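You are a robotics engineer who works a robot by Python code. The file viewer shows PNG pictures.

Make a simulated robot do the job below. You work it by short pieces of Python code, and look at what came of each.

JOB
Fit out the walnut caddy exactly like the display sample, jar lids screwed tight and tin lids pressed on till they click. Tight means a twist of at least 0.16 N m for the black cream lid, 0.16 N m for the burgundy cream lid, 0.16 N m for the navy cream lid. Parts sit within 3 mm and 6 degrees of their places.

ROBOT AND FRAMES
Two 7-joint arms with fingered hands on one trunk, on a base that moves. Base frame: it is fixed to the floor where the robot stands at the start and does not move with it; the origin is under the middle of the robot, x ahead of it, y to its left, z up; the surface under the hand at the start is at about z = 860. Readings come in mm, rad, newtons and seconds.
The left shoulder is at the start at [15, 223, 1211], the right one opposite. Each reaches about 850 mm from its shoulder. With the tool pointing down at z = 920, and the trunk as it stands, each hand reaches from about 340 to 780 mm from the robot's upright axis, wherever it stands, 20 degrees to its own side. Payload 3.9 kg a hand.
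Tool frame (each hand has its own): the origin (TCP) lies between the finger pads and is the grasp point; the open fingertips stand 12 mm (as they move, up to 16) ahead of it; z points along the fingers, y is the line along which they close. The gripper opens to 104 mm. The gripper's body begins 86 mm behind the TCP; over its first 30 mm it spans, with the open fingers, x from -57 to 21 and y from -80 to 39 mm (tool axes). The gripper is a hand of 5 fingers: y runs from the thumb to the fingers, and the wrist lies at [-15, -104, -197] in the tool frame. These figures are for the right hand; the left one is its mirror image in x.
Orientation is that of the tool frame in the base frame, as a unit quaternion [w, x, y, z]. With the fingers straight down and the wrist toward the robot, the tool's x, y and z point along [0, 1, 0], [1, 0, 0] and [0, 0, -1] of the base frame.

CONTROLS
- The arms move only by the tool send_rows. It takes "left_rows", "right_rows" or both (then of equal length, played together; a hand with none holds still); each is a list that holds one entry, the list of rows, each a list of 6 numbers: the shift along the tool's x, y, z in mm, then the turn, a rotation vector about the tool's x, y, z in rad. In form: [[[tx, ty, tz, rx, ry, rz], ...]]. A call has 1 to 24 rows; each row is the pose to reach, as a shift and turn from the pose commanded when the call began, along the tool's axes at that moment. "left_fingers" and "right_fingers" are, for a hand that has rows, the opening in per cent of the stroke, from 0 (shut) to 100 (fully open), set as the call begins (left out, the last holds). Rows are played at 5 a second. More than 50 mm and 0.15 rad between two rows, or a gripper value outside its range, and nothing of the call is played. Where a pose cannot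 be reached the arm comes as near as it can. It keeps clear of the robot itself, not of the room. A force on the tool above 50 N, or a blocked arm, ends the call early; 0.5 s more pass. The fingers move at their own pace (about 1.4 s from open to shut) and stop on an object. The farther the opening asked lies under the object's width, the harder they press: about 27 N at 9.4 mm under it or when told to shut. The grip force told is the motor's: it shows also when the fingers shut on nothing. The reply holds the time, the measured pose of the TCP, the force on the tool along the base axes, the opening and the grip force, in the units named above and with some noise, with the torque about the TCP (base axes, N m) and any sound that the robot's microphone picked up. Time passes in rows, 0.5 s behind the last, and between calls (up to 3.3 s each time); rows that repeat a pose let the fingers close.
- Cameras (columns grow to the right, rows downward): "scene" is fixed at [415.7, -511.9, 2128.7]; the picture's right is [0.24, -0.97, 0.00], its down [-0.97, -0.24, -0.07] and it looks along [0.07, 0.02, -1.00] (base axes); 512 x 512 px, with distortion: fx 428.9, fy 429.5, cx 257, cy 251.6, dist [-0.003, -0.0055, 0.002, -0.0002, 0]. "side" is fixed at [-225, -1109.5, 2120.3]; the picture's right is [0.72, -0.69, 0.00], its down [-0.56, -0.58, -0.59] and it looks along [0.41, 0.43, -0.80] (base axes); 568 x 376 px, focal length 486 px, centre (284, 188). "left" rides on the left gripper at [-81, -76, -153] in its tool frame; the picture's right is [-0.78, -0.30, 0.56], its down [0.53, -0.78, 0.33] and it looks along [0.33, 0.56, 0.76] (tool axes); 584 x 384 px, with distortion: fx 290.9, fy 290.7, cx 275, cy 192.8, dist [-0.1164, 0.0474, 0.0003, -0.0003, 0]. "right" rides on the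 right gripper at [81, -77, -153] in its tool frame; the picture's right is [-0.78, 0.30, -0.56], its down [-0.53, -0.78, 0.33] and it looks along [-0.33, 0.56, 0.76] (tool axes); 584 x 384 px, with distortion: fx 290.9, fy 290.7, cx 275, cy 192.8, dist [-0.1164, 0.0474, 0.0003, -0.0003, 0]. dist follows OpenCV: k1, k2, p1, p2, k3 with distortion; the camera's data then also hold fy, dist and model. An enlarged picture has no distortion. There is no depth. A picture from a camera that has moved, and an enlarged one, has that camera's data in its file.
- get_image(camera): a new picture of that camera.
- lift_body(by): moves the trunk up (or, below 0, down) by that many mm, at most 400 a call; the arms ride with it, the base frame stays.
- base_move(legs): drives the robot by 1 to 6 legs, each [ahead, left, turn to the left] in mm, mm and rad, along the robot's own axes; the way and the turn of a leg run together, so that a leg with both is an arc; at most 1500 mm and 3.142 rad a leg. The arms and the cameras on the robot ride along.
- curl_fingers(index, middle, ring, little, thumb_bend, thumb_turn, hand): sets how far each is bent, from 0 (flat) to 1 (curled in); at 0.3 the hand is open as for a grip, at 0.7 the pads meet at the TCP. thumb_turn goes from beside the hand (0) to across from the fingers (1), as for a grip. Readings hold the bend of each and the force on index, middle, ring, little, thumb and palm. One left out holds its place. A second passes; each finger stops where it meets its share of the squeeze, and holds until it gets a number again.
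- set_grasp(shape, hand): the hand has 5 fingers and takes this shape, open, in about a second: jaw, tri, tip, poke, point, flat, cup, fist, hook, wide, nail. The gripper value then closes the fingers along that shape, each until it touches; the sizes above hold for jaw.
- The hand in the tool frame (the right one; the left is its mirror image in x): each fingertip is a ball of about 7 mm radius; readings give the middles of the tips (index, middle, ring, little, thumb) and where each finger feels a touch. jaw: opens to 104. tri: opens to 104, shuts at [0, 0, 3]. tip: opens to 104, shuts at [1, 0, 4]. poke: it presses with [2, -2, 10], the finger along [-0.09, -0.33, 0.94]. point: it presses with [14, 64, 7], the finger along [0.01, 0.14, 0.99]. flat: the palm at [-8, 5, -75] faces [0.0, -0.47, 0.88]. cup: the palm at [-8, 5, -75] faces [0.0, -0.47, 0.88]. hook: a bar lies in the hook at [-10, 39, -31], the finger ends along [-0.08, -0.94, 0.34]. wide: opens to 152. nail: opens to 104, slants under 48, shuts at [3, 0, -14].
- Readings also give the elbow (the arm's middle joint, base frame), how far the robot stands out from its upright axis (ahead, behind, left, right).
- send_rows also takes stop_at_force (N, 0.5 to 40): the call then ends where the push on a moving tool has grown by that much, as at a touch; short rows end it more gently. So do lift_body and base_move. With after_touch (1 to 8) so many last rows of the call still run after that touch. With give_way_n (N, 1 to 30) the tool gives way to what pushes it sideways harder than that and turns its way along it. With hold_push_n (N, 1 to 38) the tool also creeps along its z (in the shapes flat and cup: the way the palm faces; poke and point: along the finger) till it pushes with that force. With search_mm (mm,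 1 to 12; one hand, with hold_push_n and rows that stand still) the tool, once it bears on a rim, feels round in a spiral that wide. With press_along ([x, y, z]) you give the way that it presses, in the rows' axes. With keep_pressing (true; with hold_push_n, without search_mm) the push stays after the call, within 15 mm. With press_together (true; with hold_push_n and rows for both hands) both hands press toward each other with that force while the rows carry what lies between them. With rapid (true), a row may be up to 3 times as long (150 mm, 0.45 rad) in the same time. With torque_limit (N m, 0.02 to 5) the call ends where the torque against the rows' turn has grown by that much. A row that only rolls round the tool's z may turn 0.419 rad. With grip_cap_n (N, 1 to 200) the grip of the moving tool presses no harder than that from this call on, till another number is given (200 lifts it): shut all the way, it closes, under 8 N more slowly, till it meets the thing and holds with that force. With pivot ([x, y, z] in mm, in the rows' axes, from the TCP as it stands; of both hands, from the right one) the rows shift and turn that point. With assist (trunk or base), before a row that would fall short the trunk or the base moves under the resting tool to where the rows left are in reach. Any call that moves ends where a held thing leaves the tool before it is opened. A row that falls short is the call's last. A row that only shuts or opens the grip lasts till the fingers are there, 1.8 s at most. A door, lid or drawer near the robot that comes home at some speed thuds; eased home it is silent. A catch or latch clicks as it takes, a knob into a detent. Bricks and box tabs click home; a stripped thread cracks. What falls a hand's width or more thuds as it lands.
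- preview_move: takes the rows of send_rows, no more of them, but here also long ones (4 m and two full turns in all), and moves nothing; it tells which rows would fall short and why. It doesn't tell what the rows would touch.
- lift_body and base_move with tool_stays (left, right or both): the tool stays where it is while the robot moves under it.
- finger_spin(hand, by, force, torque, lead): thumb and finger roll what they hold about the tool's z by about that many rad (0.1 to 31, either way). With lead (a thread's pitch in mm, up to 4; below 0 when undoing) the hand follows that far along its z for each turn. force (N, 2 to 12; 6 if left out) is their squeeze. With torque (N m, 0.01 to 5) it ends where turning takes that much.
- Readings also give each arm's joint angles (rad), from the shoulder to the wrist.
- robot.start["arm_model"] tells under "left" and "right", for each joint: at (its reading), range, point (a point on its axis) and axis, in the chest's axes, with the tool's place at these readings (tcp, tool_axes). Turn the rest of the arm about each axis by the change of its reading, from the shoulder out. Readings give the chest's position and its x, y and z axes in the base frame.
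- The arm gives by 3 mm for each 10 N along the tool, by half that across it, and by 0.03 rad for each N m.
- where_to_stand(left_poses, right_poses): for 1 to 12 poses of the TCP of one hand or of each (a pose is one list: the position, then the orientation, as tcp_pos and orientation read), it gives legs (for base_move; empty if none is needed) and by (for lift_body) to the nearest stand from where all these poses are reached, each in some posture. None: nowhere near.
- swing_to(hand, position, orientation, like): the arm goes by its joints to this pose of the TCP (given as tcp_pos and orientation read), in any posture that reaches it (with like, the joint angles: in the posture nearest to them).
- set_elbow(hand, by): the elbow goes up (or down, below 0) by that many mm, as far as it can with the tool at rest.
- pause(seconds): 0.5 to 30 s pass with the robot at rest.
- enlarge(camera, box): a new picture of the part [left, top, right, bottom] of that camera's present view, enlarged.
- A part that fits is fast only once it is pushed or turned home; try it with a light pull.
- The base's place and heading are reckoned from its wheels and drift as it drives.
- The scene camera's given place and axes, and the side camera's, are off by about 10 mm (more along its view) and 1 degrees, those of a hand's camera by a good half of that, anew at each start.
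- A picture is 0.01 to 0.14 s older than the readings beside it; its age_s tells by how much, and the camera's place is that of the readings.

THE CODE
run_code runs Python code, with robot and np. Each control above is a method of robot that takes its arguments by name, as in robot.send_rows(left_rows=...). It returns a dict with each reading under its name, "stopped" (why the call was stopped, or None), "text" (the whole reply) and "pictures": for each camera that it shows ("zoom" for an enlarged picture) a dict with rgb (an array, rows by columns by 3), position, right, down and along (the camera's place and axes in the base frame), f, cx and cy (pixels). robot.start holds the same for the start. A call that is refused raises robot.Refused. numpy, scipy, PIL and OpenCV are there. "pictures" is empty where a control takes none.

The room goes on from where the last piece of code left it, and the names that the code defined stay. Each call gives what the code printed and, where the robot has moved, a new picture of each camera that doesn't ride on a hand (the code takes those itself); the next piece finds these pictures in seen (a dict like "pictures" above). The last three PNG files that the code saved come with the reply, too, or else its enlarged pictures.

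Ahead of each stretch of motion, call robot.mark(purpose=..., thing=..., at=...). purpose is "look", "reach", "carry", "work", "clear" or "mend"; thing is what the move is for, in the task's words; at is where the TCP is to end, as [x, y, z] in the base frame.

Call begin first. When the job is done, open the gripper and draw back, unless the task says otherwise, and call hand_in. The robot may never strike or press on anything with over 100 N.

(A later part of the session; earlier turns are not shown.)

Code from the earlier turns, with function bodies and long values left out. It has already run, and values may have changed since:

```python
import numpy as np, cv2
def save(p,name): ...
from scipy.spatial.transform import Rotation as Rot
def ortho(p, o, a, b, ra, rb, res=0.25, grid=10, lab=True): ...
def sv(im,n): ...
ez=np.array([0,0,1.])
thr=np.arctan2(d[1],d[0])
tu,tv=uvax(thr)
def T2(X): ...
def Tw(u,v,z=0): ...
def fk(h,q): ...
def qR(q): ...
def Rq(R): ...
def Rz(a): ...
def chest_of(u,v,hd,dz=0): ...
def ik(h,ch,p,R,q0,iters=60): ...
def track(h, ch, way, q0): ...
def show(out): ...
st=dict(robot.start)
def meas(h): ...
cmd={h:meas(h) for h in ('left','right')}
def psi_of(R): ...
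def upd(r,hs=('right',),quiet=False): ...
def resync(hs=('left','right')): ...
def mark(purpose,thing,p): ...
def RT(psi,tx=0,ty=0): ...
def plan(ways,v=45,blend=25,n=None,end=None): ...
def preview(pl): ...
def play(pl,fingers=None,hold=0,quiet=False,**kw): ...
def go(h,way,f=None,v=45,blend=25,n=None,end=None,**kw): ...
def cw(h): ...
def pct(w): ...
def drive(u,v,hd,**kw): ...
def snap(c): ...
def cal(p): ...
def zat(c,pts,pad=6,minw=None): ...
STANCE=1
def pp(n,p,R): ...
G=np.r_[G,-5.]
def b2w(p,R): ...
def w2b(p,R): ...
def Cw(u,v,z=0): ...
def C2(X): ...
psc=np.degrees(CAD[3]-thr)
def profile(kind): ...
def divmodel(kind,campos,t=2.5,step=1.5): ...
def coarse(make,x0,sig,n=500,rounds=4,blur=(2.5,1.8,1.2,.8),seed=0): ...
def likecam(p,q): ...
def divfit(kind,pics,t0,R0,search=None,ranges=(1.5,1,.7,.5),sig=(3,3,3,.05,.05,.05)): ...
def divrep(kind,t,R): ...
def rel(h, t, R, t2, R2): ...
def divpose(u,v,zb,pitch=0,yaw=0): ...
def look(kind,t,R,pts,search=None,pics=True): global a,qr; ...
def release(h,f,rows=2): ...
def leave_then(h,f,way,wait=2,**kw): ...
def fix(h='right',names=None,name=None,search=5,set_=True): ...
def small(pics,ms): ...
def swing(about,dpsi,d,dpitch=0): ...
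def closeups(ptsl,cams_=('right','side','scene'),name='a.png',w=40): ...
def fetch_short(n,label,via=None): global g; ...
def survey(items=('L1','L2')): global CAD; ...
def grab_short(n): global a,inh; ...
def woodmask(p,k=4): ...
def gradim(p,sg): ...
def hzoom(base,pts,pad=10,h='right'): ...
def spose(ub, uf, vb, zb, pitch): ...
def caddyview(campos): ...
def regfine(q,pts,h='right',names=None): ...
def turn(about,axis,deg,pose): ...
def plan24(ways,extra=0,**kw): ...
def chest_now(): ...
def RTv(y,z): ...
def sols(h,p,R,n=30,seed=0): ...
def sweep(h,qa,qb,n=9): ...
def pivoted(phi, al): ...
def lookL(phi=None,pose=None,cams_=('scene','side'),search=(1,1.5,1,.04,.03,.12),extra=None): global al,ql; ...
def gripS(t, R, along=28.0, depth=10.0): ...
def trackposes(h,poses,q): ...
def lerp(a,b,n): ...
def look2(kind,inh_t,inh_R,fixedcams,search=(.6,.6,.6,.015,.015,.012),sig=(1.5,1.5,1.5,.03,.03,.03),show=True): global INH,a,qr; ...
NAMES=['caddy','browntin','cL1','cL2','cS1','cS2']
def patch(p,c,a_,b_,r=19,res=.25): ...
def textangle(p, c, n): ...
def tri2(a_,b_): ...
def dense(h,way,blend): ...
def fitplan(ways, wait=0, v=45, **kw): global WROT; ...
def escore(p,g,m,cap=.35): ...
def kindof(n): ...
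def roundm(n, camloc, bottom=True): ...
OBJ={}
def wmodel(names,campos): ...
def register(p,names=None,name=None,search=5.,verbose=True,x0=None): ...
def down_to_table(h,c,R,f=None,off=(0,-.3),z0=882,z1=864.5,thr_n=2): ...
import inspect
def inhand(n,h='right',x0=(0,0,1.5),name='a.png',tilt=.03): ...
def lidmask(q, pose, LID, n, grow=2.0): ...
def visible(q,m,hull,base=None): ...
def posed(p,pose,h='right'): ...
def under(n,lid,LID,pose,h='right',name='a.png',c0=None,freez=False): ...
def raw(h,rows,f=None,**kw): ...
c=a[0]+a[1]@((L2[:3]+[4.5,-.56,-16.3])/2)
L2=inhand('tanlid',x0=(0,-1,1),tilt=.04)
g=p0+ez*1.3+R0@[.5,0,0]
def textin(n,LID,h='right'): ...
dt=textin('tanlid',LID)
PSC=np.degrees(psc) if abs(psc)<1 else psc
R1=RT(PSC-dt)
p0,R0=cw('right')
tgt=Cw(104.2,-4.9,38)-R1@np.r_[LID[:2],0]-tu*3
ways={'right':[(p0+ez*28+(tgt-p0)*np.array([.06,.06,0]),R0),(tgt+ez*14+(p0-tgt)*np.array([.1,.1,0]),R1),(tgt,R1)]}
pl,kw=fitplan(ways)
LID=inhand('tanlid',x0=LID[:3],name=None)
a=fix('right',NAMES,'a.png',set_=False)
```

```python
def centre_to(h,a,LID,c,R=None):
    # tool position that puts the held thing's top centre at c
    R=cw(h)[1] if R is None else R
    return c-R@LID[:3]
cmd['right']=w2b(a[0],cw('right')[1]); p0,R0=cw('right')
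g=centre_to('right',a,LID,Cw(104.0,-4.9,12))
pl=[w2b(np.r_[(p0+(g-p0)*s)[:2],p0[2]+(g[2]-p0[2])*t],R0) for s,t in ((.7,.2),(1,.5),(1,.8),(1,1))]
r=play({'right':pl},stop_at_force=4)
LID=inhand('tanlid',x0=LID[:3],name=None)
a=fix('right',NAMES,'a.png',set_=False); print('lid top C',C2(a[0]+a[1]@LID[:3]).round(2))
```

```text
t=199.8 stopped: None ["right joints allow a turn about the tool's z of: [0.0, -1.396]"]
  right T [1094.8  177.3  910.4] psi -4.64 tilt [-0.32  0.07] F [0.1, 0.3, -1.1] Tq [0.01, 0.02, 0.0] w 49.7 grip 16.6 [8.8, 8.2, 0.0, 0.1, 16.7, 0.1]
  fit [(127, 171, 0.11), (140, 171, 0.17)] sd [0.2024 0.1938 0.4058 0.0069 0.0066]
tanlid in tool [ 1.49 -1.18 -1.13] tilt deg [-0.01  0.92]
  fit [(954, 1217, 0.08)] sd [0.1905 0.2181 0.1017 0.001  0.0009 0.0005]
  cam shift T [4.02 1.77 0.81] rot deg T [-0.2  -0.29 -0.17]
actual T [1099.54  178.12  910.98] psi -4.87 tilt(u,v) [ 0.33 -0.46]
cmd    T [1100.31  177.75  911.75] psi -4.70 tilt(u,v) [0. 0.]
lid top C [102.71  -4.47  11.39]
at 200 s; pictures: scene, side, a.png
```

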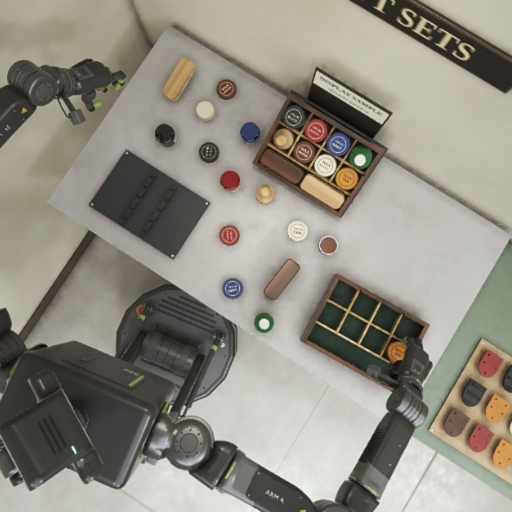

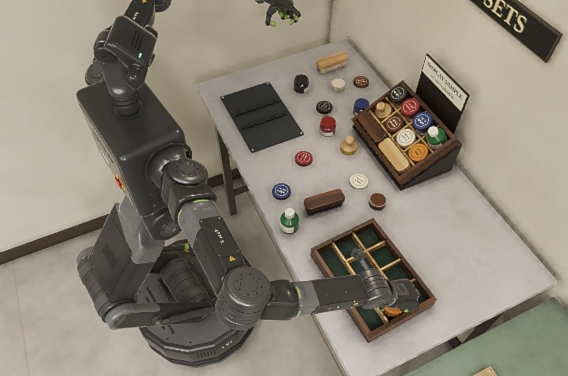

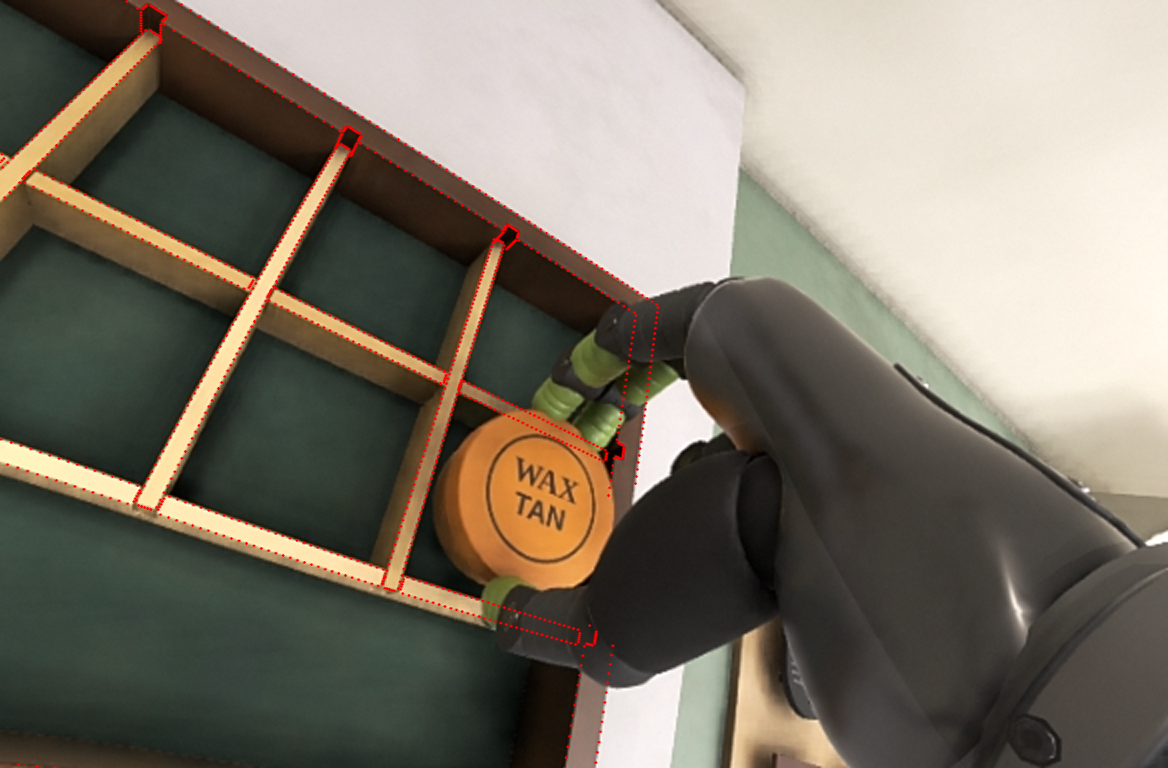

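```python
cmd['right']=w2b(a[0],cw('right')[1]); p0,R0=cw('right')
g=centre_to('right',a,LID,Cw(104.2,-4.9,0))
pl=[w2b(np.r_[g[:2],p0[2]-z],R0) for z in (2,4.5,6.5,8,9.5,11)]
r=play({'right':pl},stop_at_force=2)
LID=inhand('tanlid',x0=LID[:3],name=None)
a=fix('right',NAMES,'a.png',set_=False); print('lid top C',C2(a[0]+a[1]@LID[:3]).round(2)); print(st['right_touch'])
```

```text
t=201.8 stopped: stopped in row 6 (right hand): the force on the tool changed by as much as was asked; the commanded pose now lies on the row's line, as far along as the tool got ["right joints allow a turn about the tool's z of: [0.0, 0.0]", "stopped in row 6 (right hand): the force on the tool changed by as much as was asked; the commanded pose now lies on the row's line, as far along as the tool got"]
  right T [1096.5  176.4  900.7] psi -4.64 tilt [-0.32  0.07] F [-1.3, 1.3, 0.2] Tq [0.04, 0.0, -0.03] w 49.7 grip 16.5 [9.3, 8.0, 0.0, 0.0, 16.7, 0.0]
  fit [(130, 171, 0.1), (144, 171, 0.14)] sd [0.192  0.1881 0.394  0.0069 0.0065]
tanlid in tool [ 1.44 -1.28 -1.13] tilt deg [-0.07  1.03]
  fit [(906, 1184, 0.07)] sd [0.1767 0.2033 0.0966 0.0009 0.0008 0.0006]
  cam shift T [ 4.11  1.86 -0.61] rot deg T [-0.1  -0.24 -0.21]
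actual T [1101.03  177.87  900.94] psi -4.86 tilt(u,v) [ 0.3  -0.43]
cmd    T [1096.45  176.42  900.7 ] psi -4.64 tilt(u,v) [ 0.04 -0.32]
lid top C [104.23  -4.91   1.35]
[[7.5, 29.2, 5.0], [-7.4, 28.4, 3.2], None, None, [-0.2, -28.4, 3.0]]
at 202 s; pictures: scene, side, a.png
```

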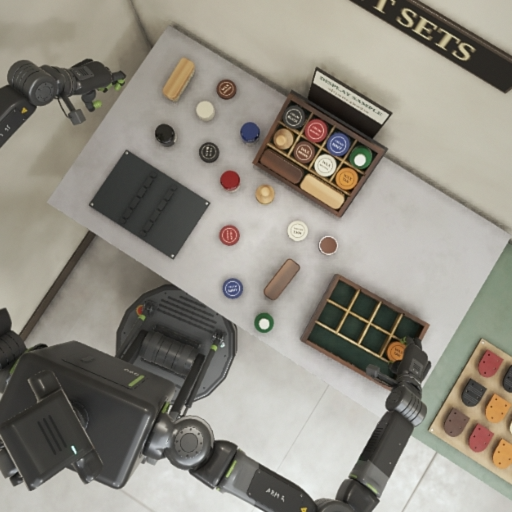

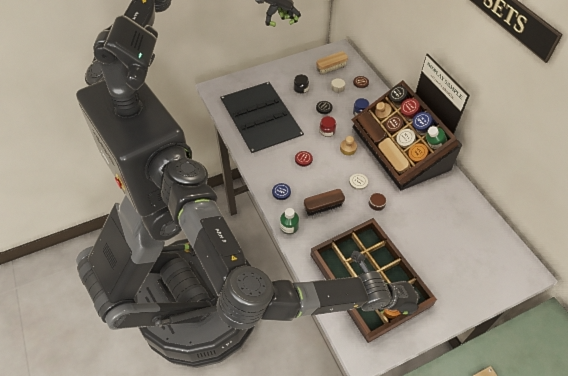

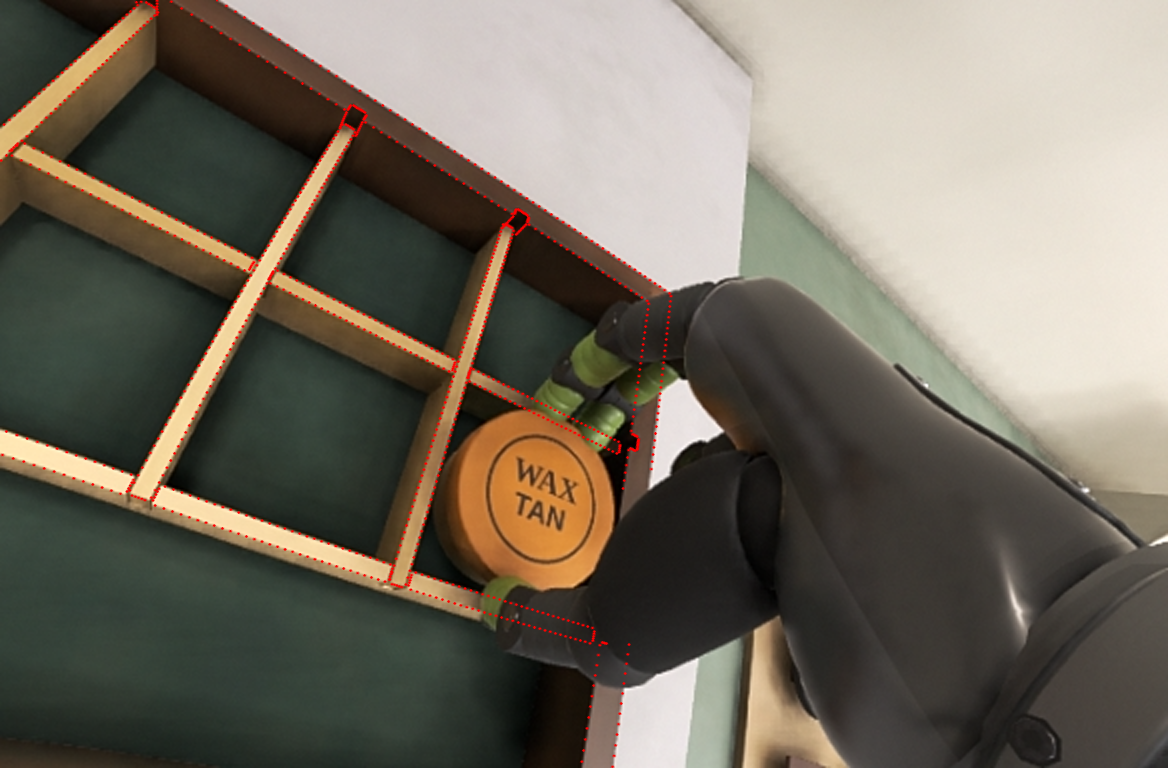

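```python
cmd['right']=w2b(a[0],RT(-4.7)); p0,R0=cw('right')
park=Cw(120,-60,110)
mark('clear','tan wax tin',park)
r=play({'right':[w2b(p0+ez*.3,R0)]*3},{'right':pct(66)})
L2=inhand('tanlid',x0=(1.4,-1.2,6),tilt=.05,name='b.png'); print('lid top C',C2(a[0]+a[1]@L2[:3]).round(2))
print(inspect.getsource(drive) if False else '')
import dis,io
def src(fn):
    b=io.StringIO(); dis.dis(fn,file=b); return b.getvalue()
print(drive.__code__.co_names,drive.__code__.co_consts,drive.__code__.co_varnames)
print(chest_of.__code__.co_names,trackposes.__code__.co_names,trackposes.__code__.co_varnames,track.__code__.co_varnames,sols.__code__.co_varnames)
print(st['robot x, y, heading'],G)
```

```text
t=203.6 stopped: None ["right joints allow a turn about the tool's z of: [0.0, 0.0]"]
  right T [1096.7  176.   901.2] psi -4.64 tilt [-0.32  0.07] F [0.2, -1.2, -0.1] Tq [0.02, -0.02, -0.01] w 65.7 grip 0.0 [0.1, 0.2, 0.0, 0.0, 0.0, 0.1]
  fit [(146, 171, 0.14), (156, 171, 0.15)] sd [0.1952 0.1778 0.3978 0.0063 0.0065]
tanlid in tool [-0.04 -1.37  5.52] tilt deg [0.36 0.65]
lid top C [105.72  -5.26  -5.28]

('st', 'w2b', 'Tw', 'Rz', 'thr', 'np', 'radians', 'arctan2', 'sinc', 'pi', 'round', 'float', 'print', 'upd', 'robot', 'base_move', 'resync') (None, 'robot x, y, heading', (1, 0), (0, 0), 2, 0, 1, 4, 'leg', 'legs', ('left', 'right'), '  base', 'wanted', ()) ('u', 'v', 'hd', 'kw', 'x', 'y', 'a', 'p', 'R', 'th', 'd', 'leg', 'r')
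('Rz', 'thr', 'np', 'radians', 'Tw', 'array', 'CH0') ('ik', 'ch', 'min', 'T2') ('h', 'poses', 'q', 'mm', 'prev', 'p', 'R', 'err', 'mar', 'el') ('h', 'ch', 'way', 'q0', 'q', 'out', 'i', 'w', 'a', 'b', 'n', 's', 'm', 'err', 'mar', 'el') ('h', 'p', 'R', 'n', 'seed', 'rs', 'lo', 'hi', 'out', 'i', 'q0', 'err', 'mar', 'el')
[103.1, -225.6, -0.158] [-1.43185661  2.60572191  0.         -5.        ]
at 204 s; pictures: scene, side, b.png
```

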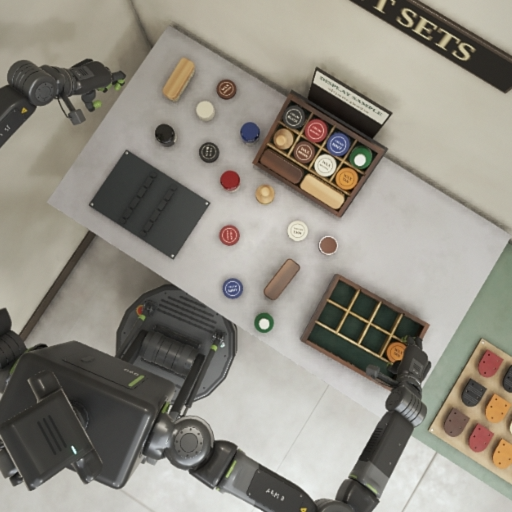

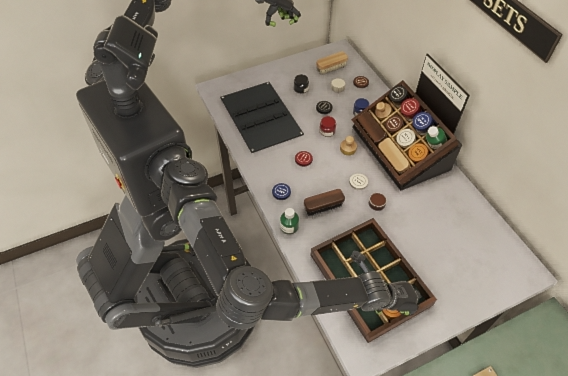

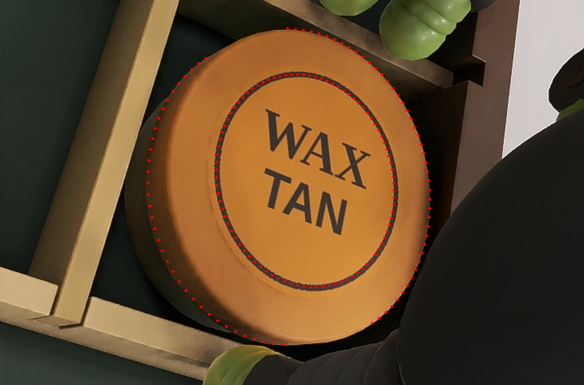

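```python
print(src(ik)[:0]); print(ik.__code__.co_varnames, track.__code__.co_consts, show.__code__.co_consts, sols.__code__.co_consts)
AM=robot.start['arm_model']
for h in ('left','right'):
    print(h,[ (j['range']) for j in (AM[h]['joints'] if 'joints' in AM[h] else [])] if isinstance(AM[h],dict) else AM[h])
print(AM['left'] if not isinstance(AM['left'],dict) else list(AM['left'].keys()))
ch=chest_of(520,-185,-22); print(ch)
out=ik('left',ch,Tw(267,580,866),RT(3),np.array([1.2,.7,-1.5,1.,1.2,-1.,0])); print(out)
```

```text
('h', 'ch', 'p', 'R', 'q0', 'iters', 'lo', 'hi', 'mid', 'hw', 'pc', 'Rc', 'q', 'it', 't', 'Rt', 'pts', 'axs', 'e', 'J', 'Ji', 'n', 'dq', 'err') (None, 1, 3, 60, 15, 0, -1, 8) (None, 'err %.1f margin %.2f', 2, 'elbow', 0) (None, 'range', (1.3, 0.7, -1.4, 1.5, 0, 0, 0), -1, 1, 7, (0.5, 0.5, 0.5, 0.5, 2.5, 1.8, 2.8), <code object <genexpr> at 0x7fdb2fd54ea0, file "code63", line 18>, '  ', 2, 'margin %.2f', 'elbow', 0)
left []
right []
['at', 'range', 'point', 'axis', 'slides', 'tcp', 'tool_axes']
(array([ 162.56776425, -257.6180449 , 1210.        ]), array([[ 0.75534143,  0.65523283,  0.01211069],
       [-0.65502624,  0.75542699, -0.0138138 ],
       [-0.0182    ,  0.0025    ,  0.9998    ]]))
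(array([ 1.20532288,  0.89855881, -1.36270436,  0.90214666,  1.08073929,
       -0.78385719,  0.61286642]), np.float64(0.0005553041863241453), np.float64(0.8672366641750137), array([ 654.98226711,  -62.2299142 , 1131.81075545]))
at 204 s; pictures: none, as the robot has not moved
```

```python
print(np.round(AM['left']['range'],2)); print(np.round(AM['right']['range'],2))
def chain(h,ch,ways,q0,lab=None):
    q=np.array(q0,float); prev=None
    for i,(p,R) in enumerate(ways):
        seq=[(p,R)] if prev is None else lerp(prev,(p,R),max(2,int(np.linalg.norm(p-prev[0])/40+np.degrees(Rot.from_matrix(prev[1].T@R).magnitude())/10)))
        em=0; mm=9
        for pp_,RR in seq:
            q,err,mar,el=ik(h,ch,pp_,RR,q); em=max(em,err); mm=min(mm,mar)
        prev=(p,R); print((lab[i] if lab else i),q.round(2),'err %.1f margin %.2f'%(em,mm),'elbow',T2(el).round(0))
    return q
for stn in [(520,-185,-22),(540,-175,-25)]:
    ch=chest_of(*stn); print(stn)
    W=[(Tw(267,580,930),RT(3)),(Tw(267,580,866),RT(3)),(Tw(400,340,960),RT(-30)),(Tw(779,334,883),RT(-60)),(Cw(-34.7,-4.9,2),RT(-70)),(Tw(500,300,980),RT(-30)),(Tw(253,486,875),RT(0)),(Tw(618,218,875),RT(-50)),(Tw(136,522,890),RT(90)),(Tw(197,356,900),RT(0))]
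    chain('left',ch,W,[1.2,.9,-1.36,.9,1.08,-.78,.6],'hover lid mid btin cell mid ntin set brush bjar'.split())
# left tool staying during the drive
q=np.array(st['left_joint angles']); p,R=cw('left')
for s in np.linspace(0,1,5):
    q,err,mar,el=ik('left',chest_of(503+17*s,-272+87*s,10-32*s),p,R,q); print(s,q.round(2),round(err,1),round(mar,2))
```

```text
[[-1.15  2.97]
 [-0.4   2.57]
 [-2.57  2.57]
 [ 0.03  2.51]
 [-2.86  2.86]
 [-2.01  2.01]
 [-3.    3.  ]]
[[-1.15  2.97]
 [-0.4   2.57]
 [-2.57  2.57]
 [ 0.03  2.51]
 [-2.86  2.86]
 [-2.01  2.01]
 [-3.    3.  ]]
(520, -185, -22)
hover [ 1.31  0.96 -1.34  1.    1.09 -0.92  0.6 ] err 0.0 margin 0.97 elbow [ 154.  192. 1157.]
lid [ 1.2   0.9  -1.36  0.9   1.08 -0.79  0.61] err 0.0 margin 0.87 elbow [ 168.  194. 1131.]
mid [ 1.23  1.31 -1.34  2.1   0.99 -1.02  0.78] err 0.0 margin 0.41 elbow [  65.  120. 1178.]
btin [ 1.26  0.2  -1.45  1.2   1.01 -0.9   0.41] err 0.0 margin 0.44 elbow [ 390.  215. 1107.]
cell [ 1.29 -0.39 -1.48  0.77  0.99 -0.91  0.41] err 0.0 margin 0.01 elbow [ 557.  120. 1124.]
mid [ 1.33  1.03 -1.39  2.18  0.89 -1.27  1.07] err 0.0 margin 0.13 elbow [ 134.  181. 1166.]
ntin [ 1.15  1.22 -1.42  1.47  0.94 -0.82  0.9 ] err 0.0 margin 0.37 elbow [  83.  136. 1157.]
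set [ 1.12  0.68 -1.51  2.08  0.6  -1.16  1.02] err 0.0 margin 0.42 elbow [ 229.  205. 1091.]
brush [ 1.26  0.79 -1.26  0.62  0.75 -1.57  1.82] err 0.0 margin 0.38 elbow [ 202.  210. 1136.]
bjar [ 0.98  1.65 -1.37  1.97  0.83 -0.76  1.1 ] err 0.0 margin 0.43 elbow [  12.   31. 1217.]
(540, -175, -25)
hover [ 1.27  1.11 -1.34  1.12  1.1  -0.91  0.63] err 0.0 margin 1.09 elbow [ 150.  194. 1163.]
lid [ 1.16  1.06 -1.36  1.03  1.09 -0.77  0.66] err 0.0 margin 1.00 elbow [ 162.  198. 1140.]
mid [ 1.18  1.47 -1.33  2.18  1.   -0.96  0.78] err 0.0 margin 0.34 elbow [  70.  114. 1194.]
btin [ 1.23  0.35 -1.44  1.38  0.94 -0.93  0.51] err 0.0 margin 0.35 elbow [ 384.  240. 1103.]
cell [ 1.27 -0.23 -1.48  1.03  0.89 -0.98  0.57] err 0.0 margin 0.17 elbow [ 555.  163. 1113.]
mid [ 1.27  1.18 -1.33  2.28  0.88 -1.27  1.08] err 0.0 margin 0.23 elbow [ 134.  182. 1169.]
ntin [ 1.08  1.36 -1.4   1.54  0.95 -0.77  0.91] err 0.0 margin 0.27 elbow [  89.  137. 1171.]
set [ 1.06  0.8  -1.48  2.19  0.55 -1.18  1.06] err 0.0 margin 0.32 elbow [ 231.  216. 1089.]
brush [ 1.18  0.96 -1.22  0.8   0.77 -1.59  1.85] err 0.0 margin 0.28 elbow [ 188.  213. 1136.]
bjar [ 0.87  1.8  -1.37  2.    0.81 -0.64  1.15] err 0.0 margin 0.43 elbow [  33.   35. 1248.]
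0.0 [ 1.94  0.67 -2.08  1.03 -1.06  0.84  2.92] 0.0 0.08
0.25 [ 2.15  0.95 -2.28  1.32 -1.15  0.79  3.  ] 16.6 0.0
0.5 [ 2.13  1.32 -2.05  1.55 -1.47  0.98  3.  ] 63.5 0.0
0.75 [ 2.05  1.64 -1.8   1.72 -1.61  1.16  3.  ] 71.0 0.0
1.0 [ 2.25  1.95 -1.79  1.86 -1.71  1.37  3.  ] 56.6 0.0
at 204 s; pictures: none, as the robot has not moved
```

```python
def P7(p,R): p,R=w2b(p,R); return [*map(float,p),*map(float,qR(R) if len(np.shape(qR(R)))==1 else Rq(R))]
try:
    t=Rq(RT(0)); print(np.shape(t))
except Exception as e: print('Rq',e)
try:
    t=qR(RT(0)); print(np.shape(t))
except Exception as e: print('qR',e)
def P7(p,R):
    p,R=w2b(p,R); x,y,z,w=Rot.from_matrix(R).as_quat(); return [*map(float,p),float(w),float(x),float(y),float(z)]
def standT(r):
    x,y,a=st['robot x, y, heading']
    for ah,le,tr in r['legs']:
        # arc
        k=np.sinc(tr/2/np.pi); am=a+tr/2
        x+=k*(ah*np.cos(am)-le*np.sin(am)); y+=k*(ah*np.sin(am)+le*np.cos(am)); a+=tr
    p,_=b2w([x,y,0],np.eye(3)); return T2(p)[:2].round(0),round(np.degrees(a-thr),1)
for L,Rr in [([(Tw(267,580,866),RT(3)),(Cw(-34.7,-4.9,2),RT(-70))],[(Cw(104,64,30),RT(0))]),
             ([(Tw(267,580,866),RT(3)),(Tw(779,334,883),RT(-60)),(Tw(136,522,890),RT(90))],[(Cw(104,64,30),RT(0)),(Tw(543,363,900),RT(20))])]:
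    r=robot.where_to_stand(left_poses=[P7(*w) for w in L],right_poses=[P7(*w) for w in Rr]); print(r['text']); 
    try: print(standT(r))
    except Exception as e: print(e)
```

```text
(4,)
qR index 3 is out of bounds for axis 0 with size 3
legs: [[150.0, -150.0, 0.0], [0.0, 0.0, -0.524]]
by: -100.0
(array([ 621., -104.]), np.float64(-20.1))
legs: [[225.0, -75.0, 0.0], [0.0, 0.0, -0.262]]
by: 0.0
(array([535., -43.]), np.float64(-5.1))
at 204 s; pictures: scene, side
```

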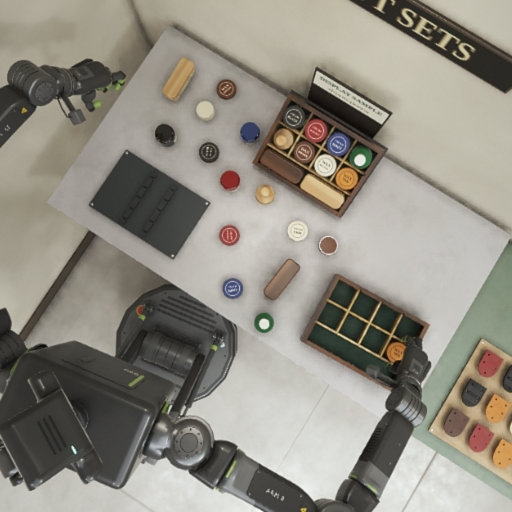

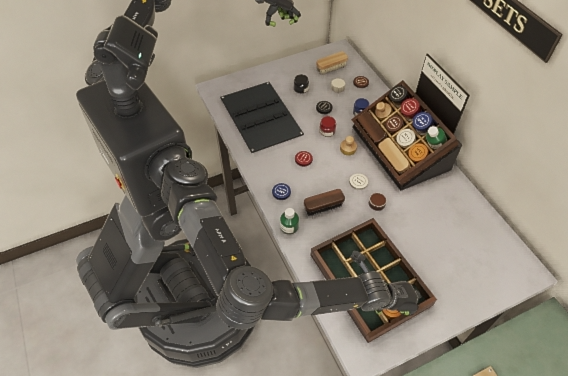

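```python
def base_now():
    x,y,a=st['robot x, y, heading']; p,_=b2w([x,y,0],np.eye(3)); return p,a+G[2]
def as_if(stn,p,R):
    b0,a0=base_now(); b1=Tw(stn[0],stn[1],b0[2]); a1=thr+np.radians(stn[2]); Q=Rz(a0-a1); return b0+Q@(p-b1),Q@R
print(T2(base_now()[0]).round(1),np.degrees(base_now()[1]-thr))
tests={'left':{'blid':(Tw(267,580,866),RT(3)),'btin':(Tw(779,334,883),RT(-60)),'bcell':(Cw(-34.7,-4.9,2),RT(-70)),'ntin':(Tw(253,486,875),RT(0)),'set':(Tw(618,218,875),RT(-50)),'lbrush90':(Tw(136,522,890),RT(90)),'lbrush-90':(Tw(136,522,890),RT(-88)),'bjar':(Tw(197,356,900),RT(0)),'njar':(Tw(407,495,900),RT(0))},
       'right':{'bottle':(Cw(104,64,45),RT(0)),'dauber':(Tw(543,363,900),RT(20)),'redjar':(Tw(435,342,905),RT(30)),'nlid':(Tw(681,325,866),RT(-103)),'ncell':(Cw(34.7,-4.9,2),RT(58)),'redlid':(Tw(518,206,869),RT(0)),'navylid':(Tw(610,80,869),RT(60)),'dbrush':(Tw(716,177,890),RT(85)),'btin':(Tw(779,334,883),RT(0))}}
for stn in [(520,-185,-22),(540,-175,-25),(520,-170,-15)]:
    s=''
    for h,d in tests.items():
        for n,w in d.items():
            r=robot.where_to_stand(**{h+'_poses':[P7(*as_if(stn,*w))]})
            s+=' %s.%s:%s'%(h[0],n,'ok' if r.get('legs')==[] and r.get('by')==0 else (r.get('legs'),r.get('by')))
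    print(stn,s)
sv(np.zeros((8,8,3),np.uint8),'a.png')
```

```text
[ 499.3 -277.6   -5. ] 9.884573500301201
(520, -185, -22)  l.blid:([[75.0, 75.0, 0.0]], 0.0) l.btin:([], -100.0) l.bcell:([[75.0, -75.0, 0.0]], 0.0) l.ntin:ok l.set:ok l.lbrush90:([[150.0, 0.0, 0.0]], 0.0) l.lbrush-90:([[150.0, 150.0, 0.0]], 0.0) l.bjar:ok l.njar:ok r.bottle:([[75.0, 0.0, 0.0]], 0.0) r.dauber:([[75.0, 0.0, 0.0]], 0.0) r.redjar:([[75.0, 75.0, 0.0]], 0.0) r.nlid:([[75.0, 75.0, 0.0]], -100.0) r.ncell:([[75.0, 0.0, 0.0]], 0.0) r.redlid:ok r.navylid:ok r.dbrush:ok r.btin:ok
(540, -175, -25)  l.blid:([[75.0, 0.0, 0.0]], 0.0) l.btin:ok l.bcell:([[75.0, -75.0, 0.0]], 0.0) l.ntin:ok l.set:ok l.lbrush90:([[75.0, 75.0, 0.0]], 0.0) l.lbrush-90:([[150.0, 150.0, 0.0]], 0.0) l.bjar:ok l.njar:ok r.bottle:([[75.0, 0.0, 0.0]], 0.0) r.dauber:([[75.0, 0.0, 0.0]], 0.0) r.redjar:([[75.0, 75.0, 0.0]], 0.0) r.nlid:([[75.0, 75.0, 0.0]], -100.0) r.ncell:([[75.0, 0.0, 0.0]], 0.0) r.redlid:ok r.navylid:ok r.dbrush:ok r.btin:ok
(520, -170, -15)  l.blid:([[75.0, 75.0, 0.0]], 0.0) l.btin:([[75.0, 0.0, 0.0]], 0.0) l.bcell:([[75.0, -75.0, 0.0]], 0.0) l.ntin:ok l.set:ok l.lbrush90:([[150.0, 0.0, 0.0]], 0.0) l.lbrush-90:([[150.0, 150.0, 0.0]], 0.0) l.bjar:ok l.njar:ok r.bottle:([], -100.0) r.dauber:([], -100.0) r.redjar:([[75.0, 0.0, 0.0]], 0.0) r.nlid:([[75.0, 75.0, 0.0]], 0.0) r.ncell:([], -100.0) r.redlid:ok r.navylid:ok r.dbrush:ok r.btin:ok
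at 204 s; pictures: scene, side, a.png
```

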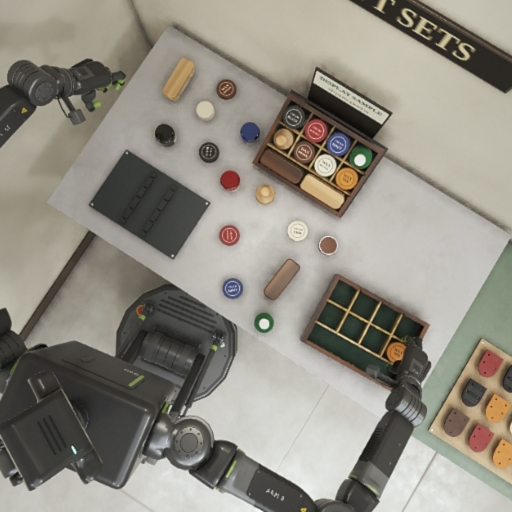

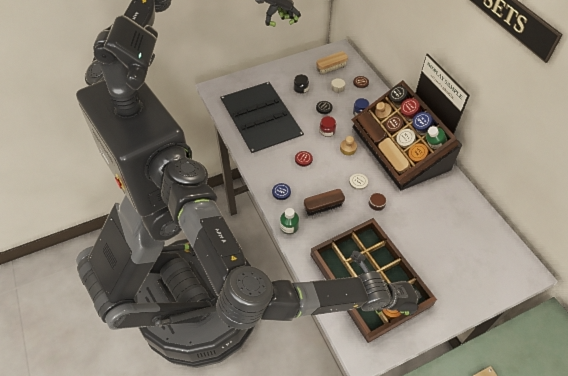

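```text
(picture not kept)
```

```python
def rowto(h,p,R):
    p0,R0=cmd[h]; p,R=w2b(p,R); return [*map(float,R0.T@(p-p0)),*map(float,Rot.from_matrix(R0.T@R).as_rotvec())]
for stn in [(530,-175,-22)]:
    for h,d in tests.items():
        for n,w in d.items():
            p0,R0=cw(h); w2=as_if(stn,*w)
            r=robot.preview_move(**{h+'_rows':[[rowto(h,p0+ez*(60 if h=='right' else 0),R0),rowto(h,w2[0]+ez*60,w2[1]),rowto(h,*w2)]]})
            print(h,n,'|',' / '.join(l for l in r['text'].split('\n') if 'fingertips' not in l)[:400])
```

```text
left blid | left hand would fall short: row 2, 3 (row 2: joint 5, 7 at its end (1 is at the shoulder); short by 77.0 mm and 0.244 rad; another posture of the arm reaches the last pose; with assist the robot looks for a place from which the rows are in reach)
left btin | every row is in reach
left bcell | left hand would fall short: row 2, 3 (row 2: joint 5, 7 at its end (1 is at the shoulder); short by 239.0 mm and 0.157 rad; another posture of the arm reaches the last pose; with assist the robot looks for a place from which the rows are in reach)
left ntin | left hand would fall short: row 2, 3 (row 2: joint 5, 7 at its end (1 is at the shoulder); short by 57.0 mm and 0.175 rad; another posture of the arm reaches the last pose; with assist the robot looks for a place from which the rows are in reach)
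left set | left hand would fall short: row 2, 3 (row 2: joint 5, 7 at its end (1 is at the shoulder); short by 71.0 mm and 0.017 rad; another posture of the arm reaches the last pose; with assist the robot looks for a place from which the rows are in reach)
left lbrush90 | left hand would fall short: row 2, 3 (row 2: joint 5, 7 at its end (1 is at the shoulder); short by 317.0 mm and 1.955 rad; another posture of the arm reaches the last pose; with assist the robot looks for a place from which the rows are in reach)
left lbrush-90 | left hand would fall short: row 2, 3 (row 2: joint 4 at its end (1 is at the shoulder); short by 92.0 mm and 0.175 rad; no clear posture reaches the last pose from here; it does with the base 71.0 mm ahead and 71.0 to the left and the trunk moved by -150.0; it does with the tool turned by [0.454, -0.262, 0.0] rad about the base axes; with assist the robot looks for a place from which the rows are 
left bjar | every row is in reach
left njar | left hand would fall short: row 2, 3 (row 2: joint 5, 7 at its end (1 is at the shoulder); short by 80.0 mm and 0.436 rad; another posture of the arm reaches the last pose; with assist the robot looks for a place from which the rows are in reach)
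right bottle | every row is in reach
right dauber | every row is in reach
right redjar | every row is in reach
right nlid | every row is in reach
right ncell | every row is in reach
right redlid | every row is in reach
right navylid | every row is in reach
right dbrush | every row is in reach
right btin | every row is in reach
at 204 s; pictures: scene, side
```

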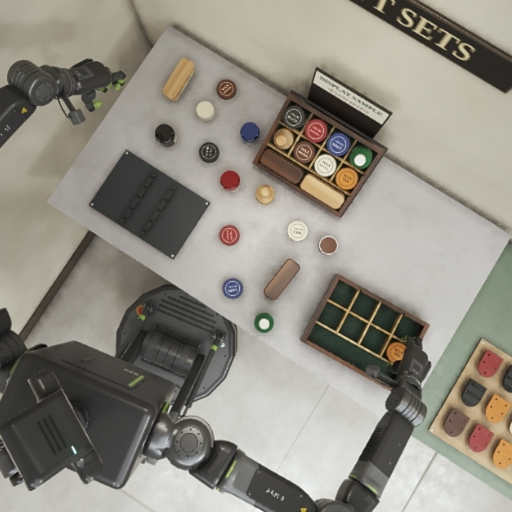

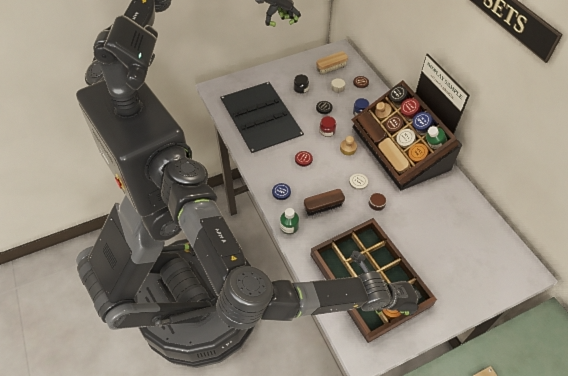

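```python
STN=(530,-175,-22)
p0,R0=cw('right')
r=go('right',[(p0+ez*45,R0),(park,R0)]) if False else play(plan({'right':[(p0+ez*50,R0),(park,R0)]}))
wl=as_if(STN,Tw(420,400,1060),RT(-12)); pp('left goal',*wl)
qg,err,mar,el=ik('left',chest_now(),*wl,np.array([1.4,1.2,-1.35,1.9,1.05,-1.2,.7])); print(qg.round(2),err,mar,T2(el))
sweep('left',np.array(st['left_joint angles']),qg)
```

```text
t=205.2 stopped: None ["right joints allow a turn about the tool's z of: [2.094, -1.745]"]
  right T [1115.   121.9 1013.1] psi -4.64 tilt [-0.25 -0.03] F [0.5, -1.0, 0.9] Tq [0.02, -0.01, -0.04] w 65.6 grip 0.1 [0.0, 0.1, 0.1, 0.0, 0.0, 0.1]
left goal T [ 102.14  152.57 1060.  ] psi 19.88 tilt(u,v) [0. 0.]
[ 1.5   1.14 -1.28  1.95  1.08 -1.4   0.97] 0.0002681342365841418 0.5644751220418225 [ -34.39878751 -201.60493894 1194.37242013]
0.00 tcp [ 553.  540. 1085.] tips [ 600.  580. 1080.] [ 505.  501. 1080.] cam [ 545.  429. 1238.] elbow [ 281.  243. 1297.]
0.12 tcp [ 623.  527. 1115.] tips [ 674.  559. 1131.] [ 576.  495. 1090.] cam [ 551.  405. 1241.] elbow [ 264.  243. 1280.]
0.25 tcp [ 658.  526. 1163.] tips [ 700.  557. 1197.] [ 621.  498. 1122.] cam [ 556.  391. 1248.] elbow [ 247.  242. 1265.]
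0.38 tcp [ 655.  539. 1204.] tips [ 685.  572. 1248.] [ 633.  509. 1154.] cam [ 561.  384. 1259.] elbow [ 230.  238. 1251.]
0.50 tcp [ 626.  556. 1219.] tips [ 643.  595. 1264.] [ 616.  521. 1168.] cam [ 562.  385. 1268.] elbow [ 213.  233. 1238.]
0.62 tcp [ 585.  561. 1200.] tips [ 594.  607. 1241.] [ 582.  520. 1154.] cam [ 557.  386. 1270.] elbow [ 195.  225. 1226.]
0.75 tcp [ 542.  540. 1157.] tips [ 548.  594. 1187.] [ 540.  490. 1120.] cam [ 549.  380. 1260.] elbow [ 178.  216. 1216.]
0.88 tcp [ 502.  487. 1107.] tips [ 511.  546. 1121.] [ 495.  429. 1083.] cam [ 536.  356. 1240.] elbow [ 161.  206. 1208.]
1.00 tcp [ 459.  406. 1068.] tips [ 476.  466. 1063.] [ 443.  346. 1063.] cam [ 518.  310. 1220.] elbow [ 144.  194. 1202.]
at 205 s; pictures: scene, side
```

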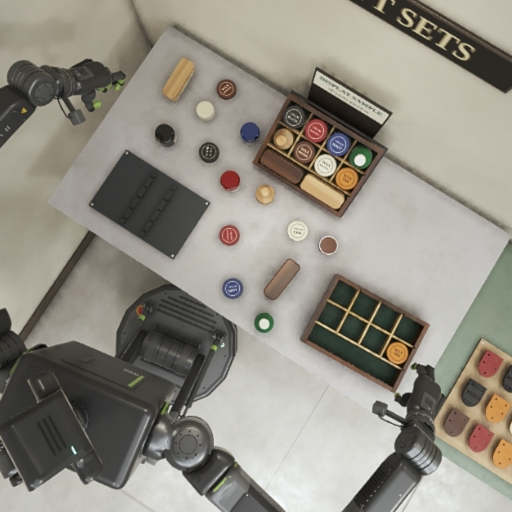

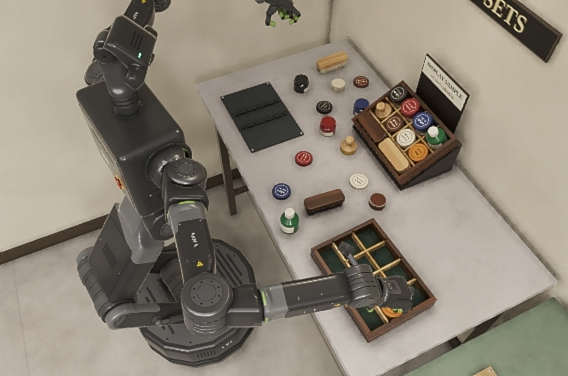

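```python
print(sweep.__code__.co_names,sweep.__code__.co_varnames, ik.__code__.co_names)
print(chest_now()); print(st['left_joint angles'])
```

```text
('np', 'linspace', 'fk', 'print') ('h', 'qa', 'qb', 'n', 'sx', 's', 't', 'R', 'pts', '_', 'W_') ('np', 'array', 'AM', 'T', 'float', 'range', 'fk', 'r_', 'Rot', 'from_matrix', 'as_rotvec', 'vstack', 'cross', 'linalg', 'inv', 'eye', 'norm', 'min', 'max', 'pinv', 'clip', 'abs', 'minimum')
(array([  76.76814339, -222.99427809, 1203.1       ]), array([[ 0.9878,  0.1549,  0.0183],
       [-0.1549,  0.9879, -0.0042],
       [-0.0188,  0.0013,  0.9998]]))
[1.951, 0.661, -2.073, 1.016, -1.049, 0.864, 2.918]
at 205 s; pictures: none, as the robot has not moved
```

```python
def fkw(h,q,ch=None):
    pc,Rc=chest_now() if ch is None else ch; t,R,pts,axs=fk(h,np.array(q,float)); return pc+Rc@t,Rc@R,pc+np.array(pts)@Rc.T
qa=np.array(st['left_joint angles'])
for s in np.linspace(0,1,9):
    p,R,pts=fkw('left',qa+(qg-qa)*s)
    print('%.2f'%s,T2(p).round(0),'tips',T2(p+R@[0,70,5]).round(0),T2(p+R@[0,-70,5]).round(0),'cam',T2(p+R@[-81,-76,-153]).round(0),'elbow',T2(pts[3]).round(0))
```

```text
0.00 [ 101.  316. 1077.] tips [ 120.  384. 1072.] [  83.  249. 1072.] cam [ 159.  222. 1231.] elbow [  49.  -83. 1289.]
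0.12 [ 167.  345. 1108.] tips [ 193.  408. 1126.] [ 144.  286. 1079.] cam [ 177.  206. 1234.] elbow [  35.  -93. 1273.]
0.25 [ 195.  365. 1156.] tips [ 214.  420. 1195.] [ 180.  315. 1109.] cam [ 190.  196. 1242.] elbow [  22. -104. 1257.]
0.38 [ 186.  374. 1197.] tips [ 191.  423. 1246.] [ 185.  332. 1141.] cam [ 197.  194. 1252.] elbow [  10. -117. 1243.]
0.50 [ 153.  371. 1211.] tips [ 143.  418. 1263.] [ 166.  332. 1154.] cam [ 198.  194. 1261.] elbow [-1.00e+00 -1.31e+02  1.23e+03]
0.62 [ 116.  351. 1193.] tips [  94.  399. 1239.] [ 140.  311. 1140.] cam [ 193.  194. 1263.] elbow [ -11. -147. 1219.]
0.75 [  93.  310. 1150.] tips [  64.  363. 1184.] [ 123.  262. 1108.] cam [ 189.  184. 1253.] elbow [ -20. -164. 1209.]
0.88 [  91.  243. 1099.] tips [  60.  304. 1116.] [ 121.  185. 1073.] cam [ 193.  157. 1233.] elbow [ -28. -182. 1201.]
1.00 [ 102.  153. 1060.] tips [  78.  218. 1055.] [ 126.   87. 1055.] cam [ 204.  109. 1213.] elbow [ -34. -202. 1194.]
at 205 s; pictures: none, as the robot has not moved
```

```python
mark('reach','brown tin lid',OBJ['brownlid']+ez*.5)
r=robot.set_grasp(shape='tri',hand='left'); upd(r,('left',))
P=P7(*wl)
r=robot.swing_to(hand='left',position=P[:3],orientation=P[3:],like=[float(v) for v in qg]); upd(r,('left',)); resync(('left',)); print(st['left_joint angles'],st['stands out'])
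if r['stopped'] is None:
    r=drive(*STN); STANCE+=1
    print(st['stands out'],st['left_joint angles'],st['right_joint angles'])
p=snap('left'); save(p,'a.png')
```

```text
t=206.1 stopped: None 
  left T [ 101.8  318.1 1077. ] psi -15.01 tilt [-0.1  -0.05] F [0.0, -0.6, -0.1] Tq [0.01, 0.01, 0.0] w 93.9 grip 0.0 [0.0, 0.1, 0.0, 0.0, 0.0, 0.1]
t=210.5 stopped: None 
  left T [ 101.9  153.3 1060.8] psi 19.83 tilt [ 0.   -0.16] F [0.7, 0.3, -0.5] Tq [-0.01, -0.02, -0.02] w 102.3 grip 0.0 [0.1, 0.0, 0.0, 0.0, 0.0, 0.0]
[1.449, 1.143, -1.223, 1.948, 1.073, -1.414, 0.949] [568.0, 353.0, 585.0, 739.0]
leg [106.6, -20.0, -0.5565]
t=212.9 stopped: None 
  left T [ 418.2  402.5 1060.6] psi -11.89 tilt [-0.1  -0.06] F [0.7, -0.3, 0.2] Tq [0.03, -0.04, 0.02] w 102.3 grip 0.0 [0.0, 0.0, 0.0, 0.1, 0.0, 0.1]
  right T [1262.6 -158.1 1010.6] psi -36.40 tilt [-0.18  0.18] F [0.4, -0.4, -0.5] Tq [-0.01, -0.02, 0.02] w 65.6 grip 0.1 [0.0, 0.1, 0.0, 0.1, 0.0, 0.1]
  base [192.3, -287.5, -0.711] wanted [ 190.1 -288. ] -0.7145
[568.0, 353.0, 585.0, 739.0] [1.449, 1.143, -1.223, 1.948, 1.072, -1.414, 0.951] [1.332, 1.979, -1.424, 1.604, 1.759, -0.841, -0.154]
at 213 s; pictures: scene, side, a.png
```

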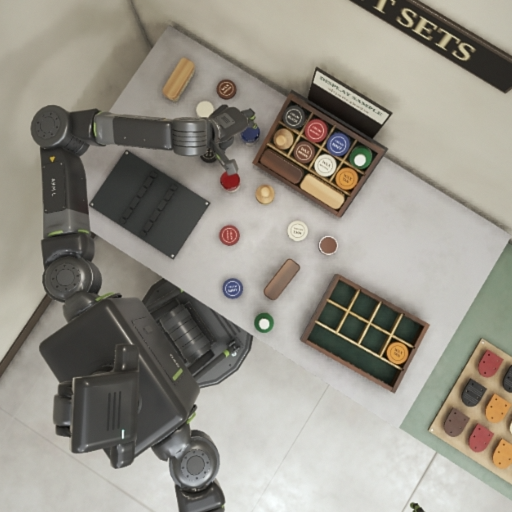

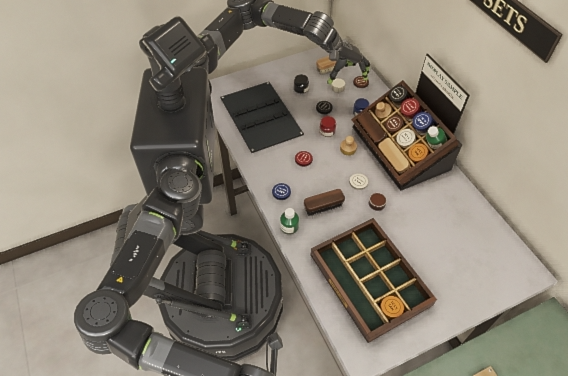

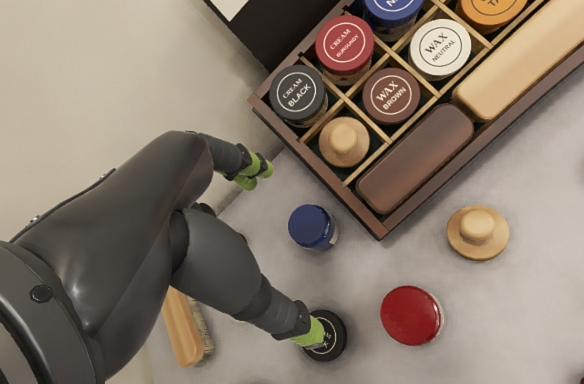

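```python
a=fix('left',['navyjar','redjar','blacklid'],'a.png',search=8,set_=False); pp('meas',*b2w(*meas('left'))); print(G)
```

```text
fit [(190, 351, 0.25)] sd [0.8268 0.6864 0.4562 0.0018 0.0022 0.0015]
  cam shift T [2.49 3.53 3.64] rot deg T [-0.06  0.01 -0.02]
actual T [ 422.26  405.41 1063.84] psi -11.96 tilt(u,v) [ 0.01 -0.05]
cmd    T [ 418.16  402.53 1060.6 ] psi -11.89 tilt(u,v) [ 0.09 -0.08]
meas T [ 418.16  402.53 1060.6 ] psi -11.89 tilt(u,v) [ 0.09 -0.08]
[-1.43185661  2.60572191  0.         -5.        ]
at 213 s; pictures: a.png
```

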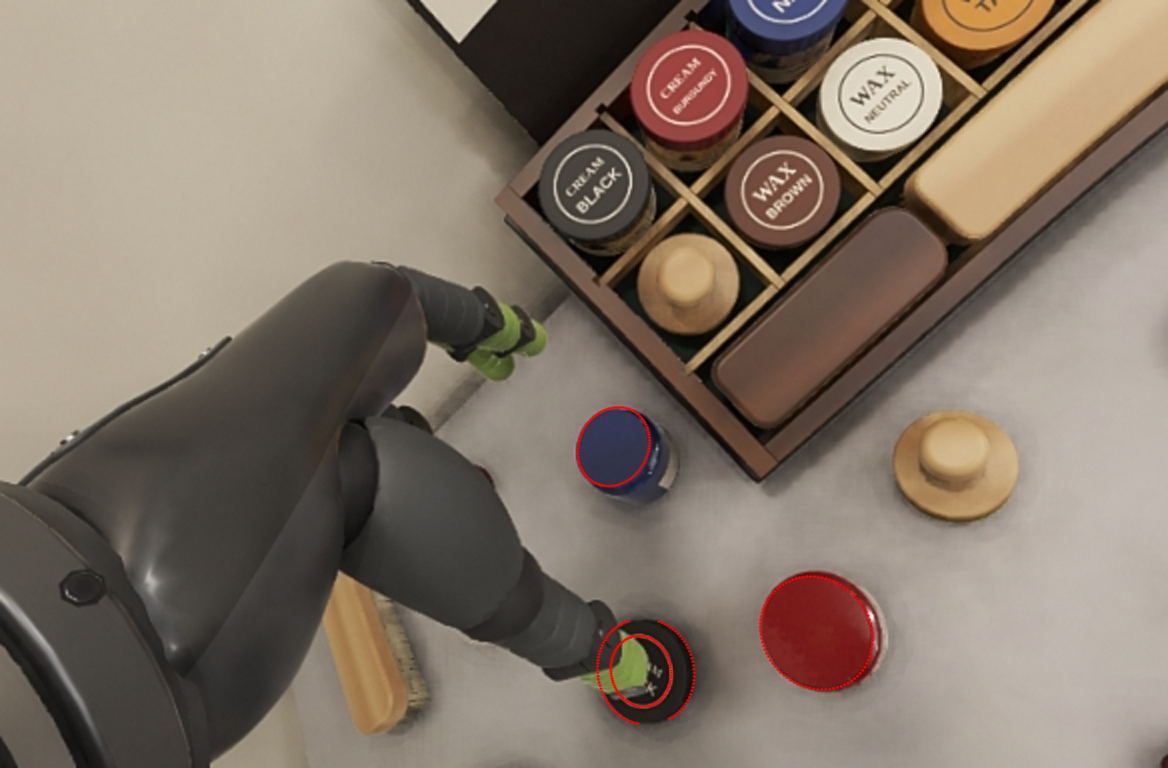

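```python
cmd['left']=w2b(a[0],RT(-12))
zs=cal(zat('scene',[Tw(50,420,857),Tw(500,720,857),Tw(50,720,857),Tw(500,420,857)],4))
sv(ortho(zs,Tw(0,0,856.8),tu,tv,(0,520),(400,740),.5,20),'a.png')
zd=cal(zat('side',[Tw(50,420,857),Tw(500,720,857),Tw(50,720,1000),Tw(500,420,857)],4)); save(zd,'b.png')
```

```text
at 213 s; pictures: a.png, b.png
```

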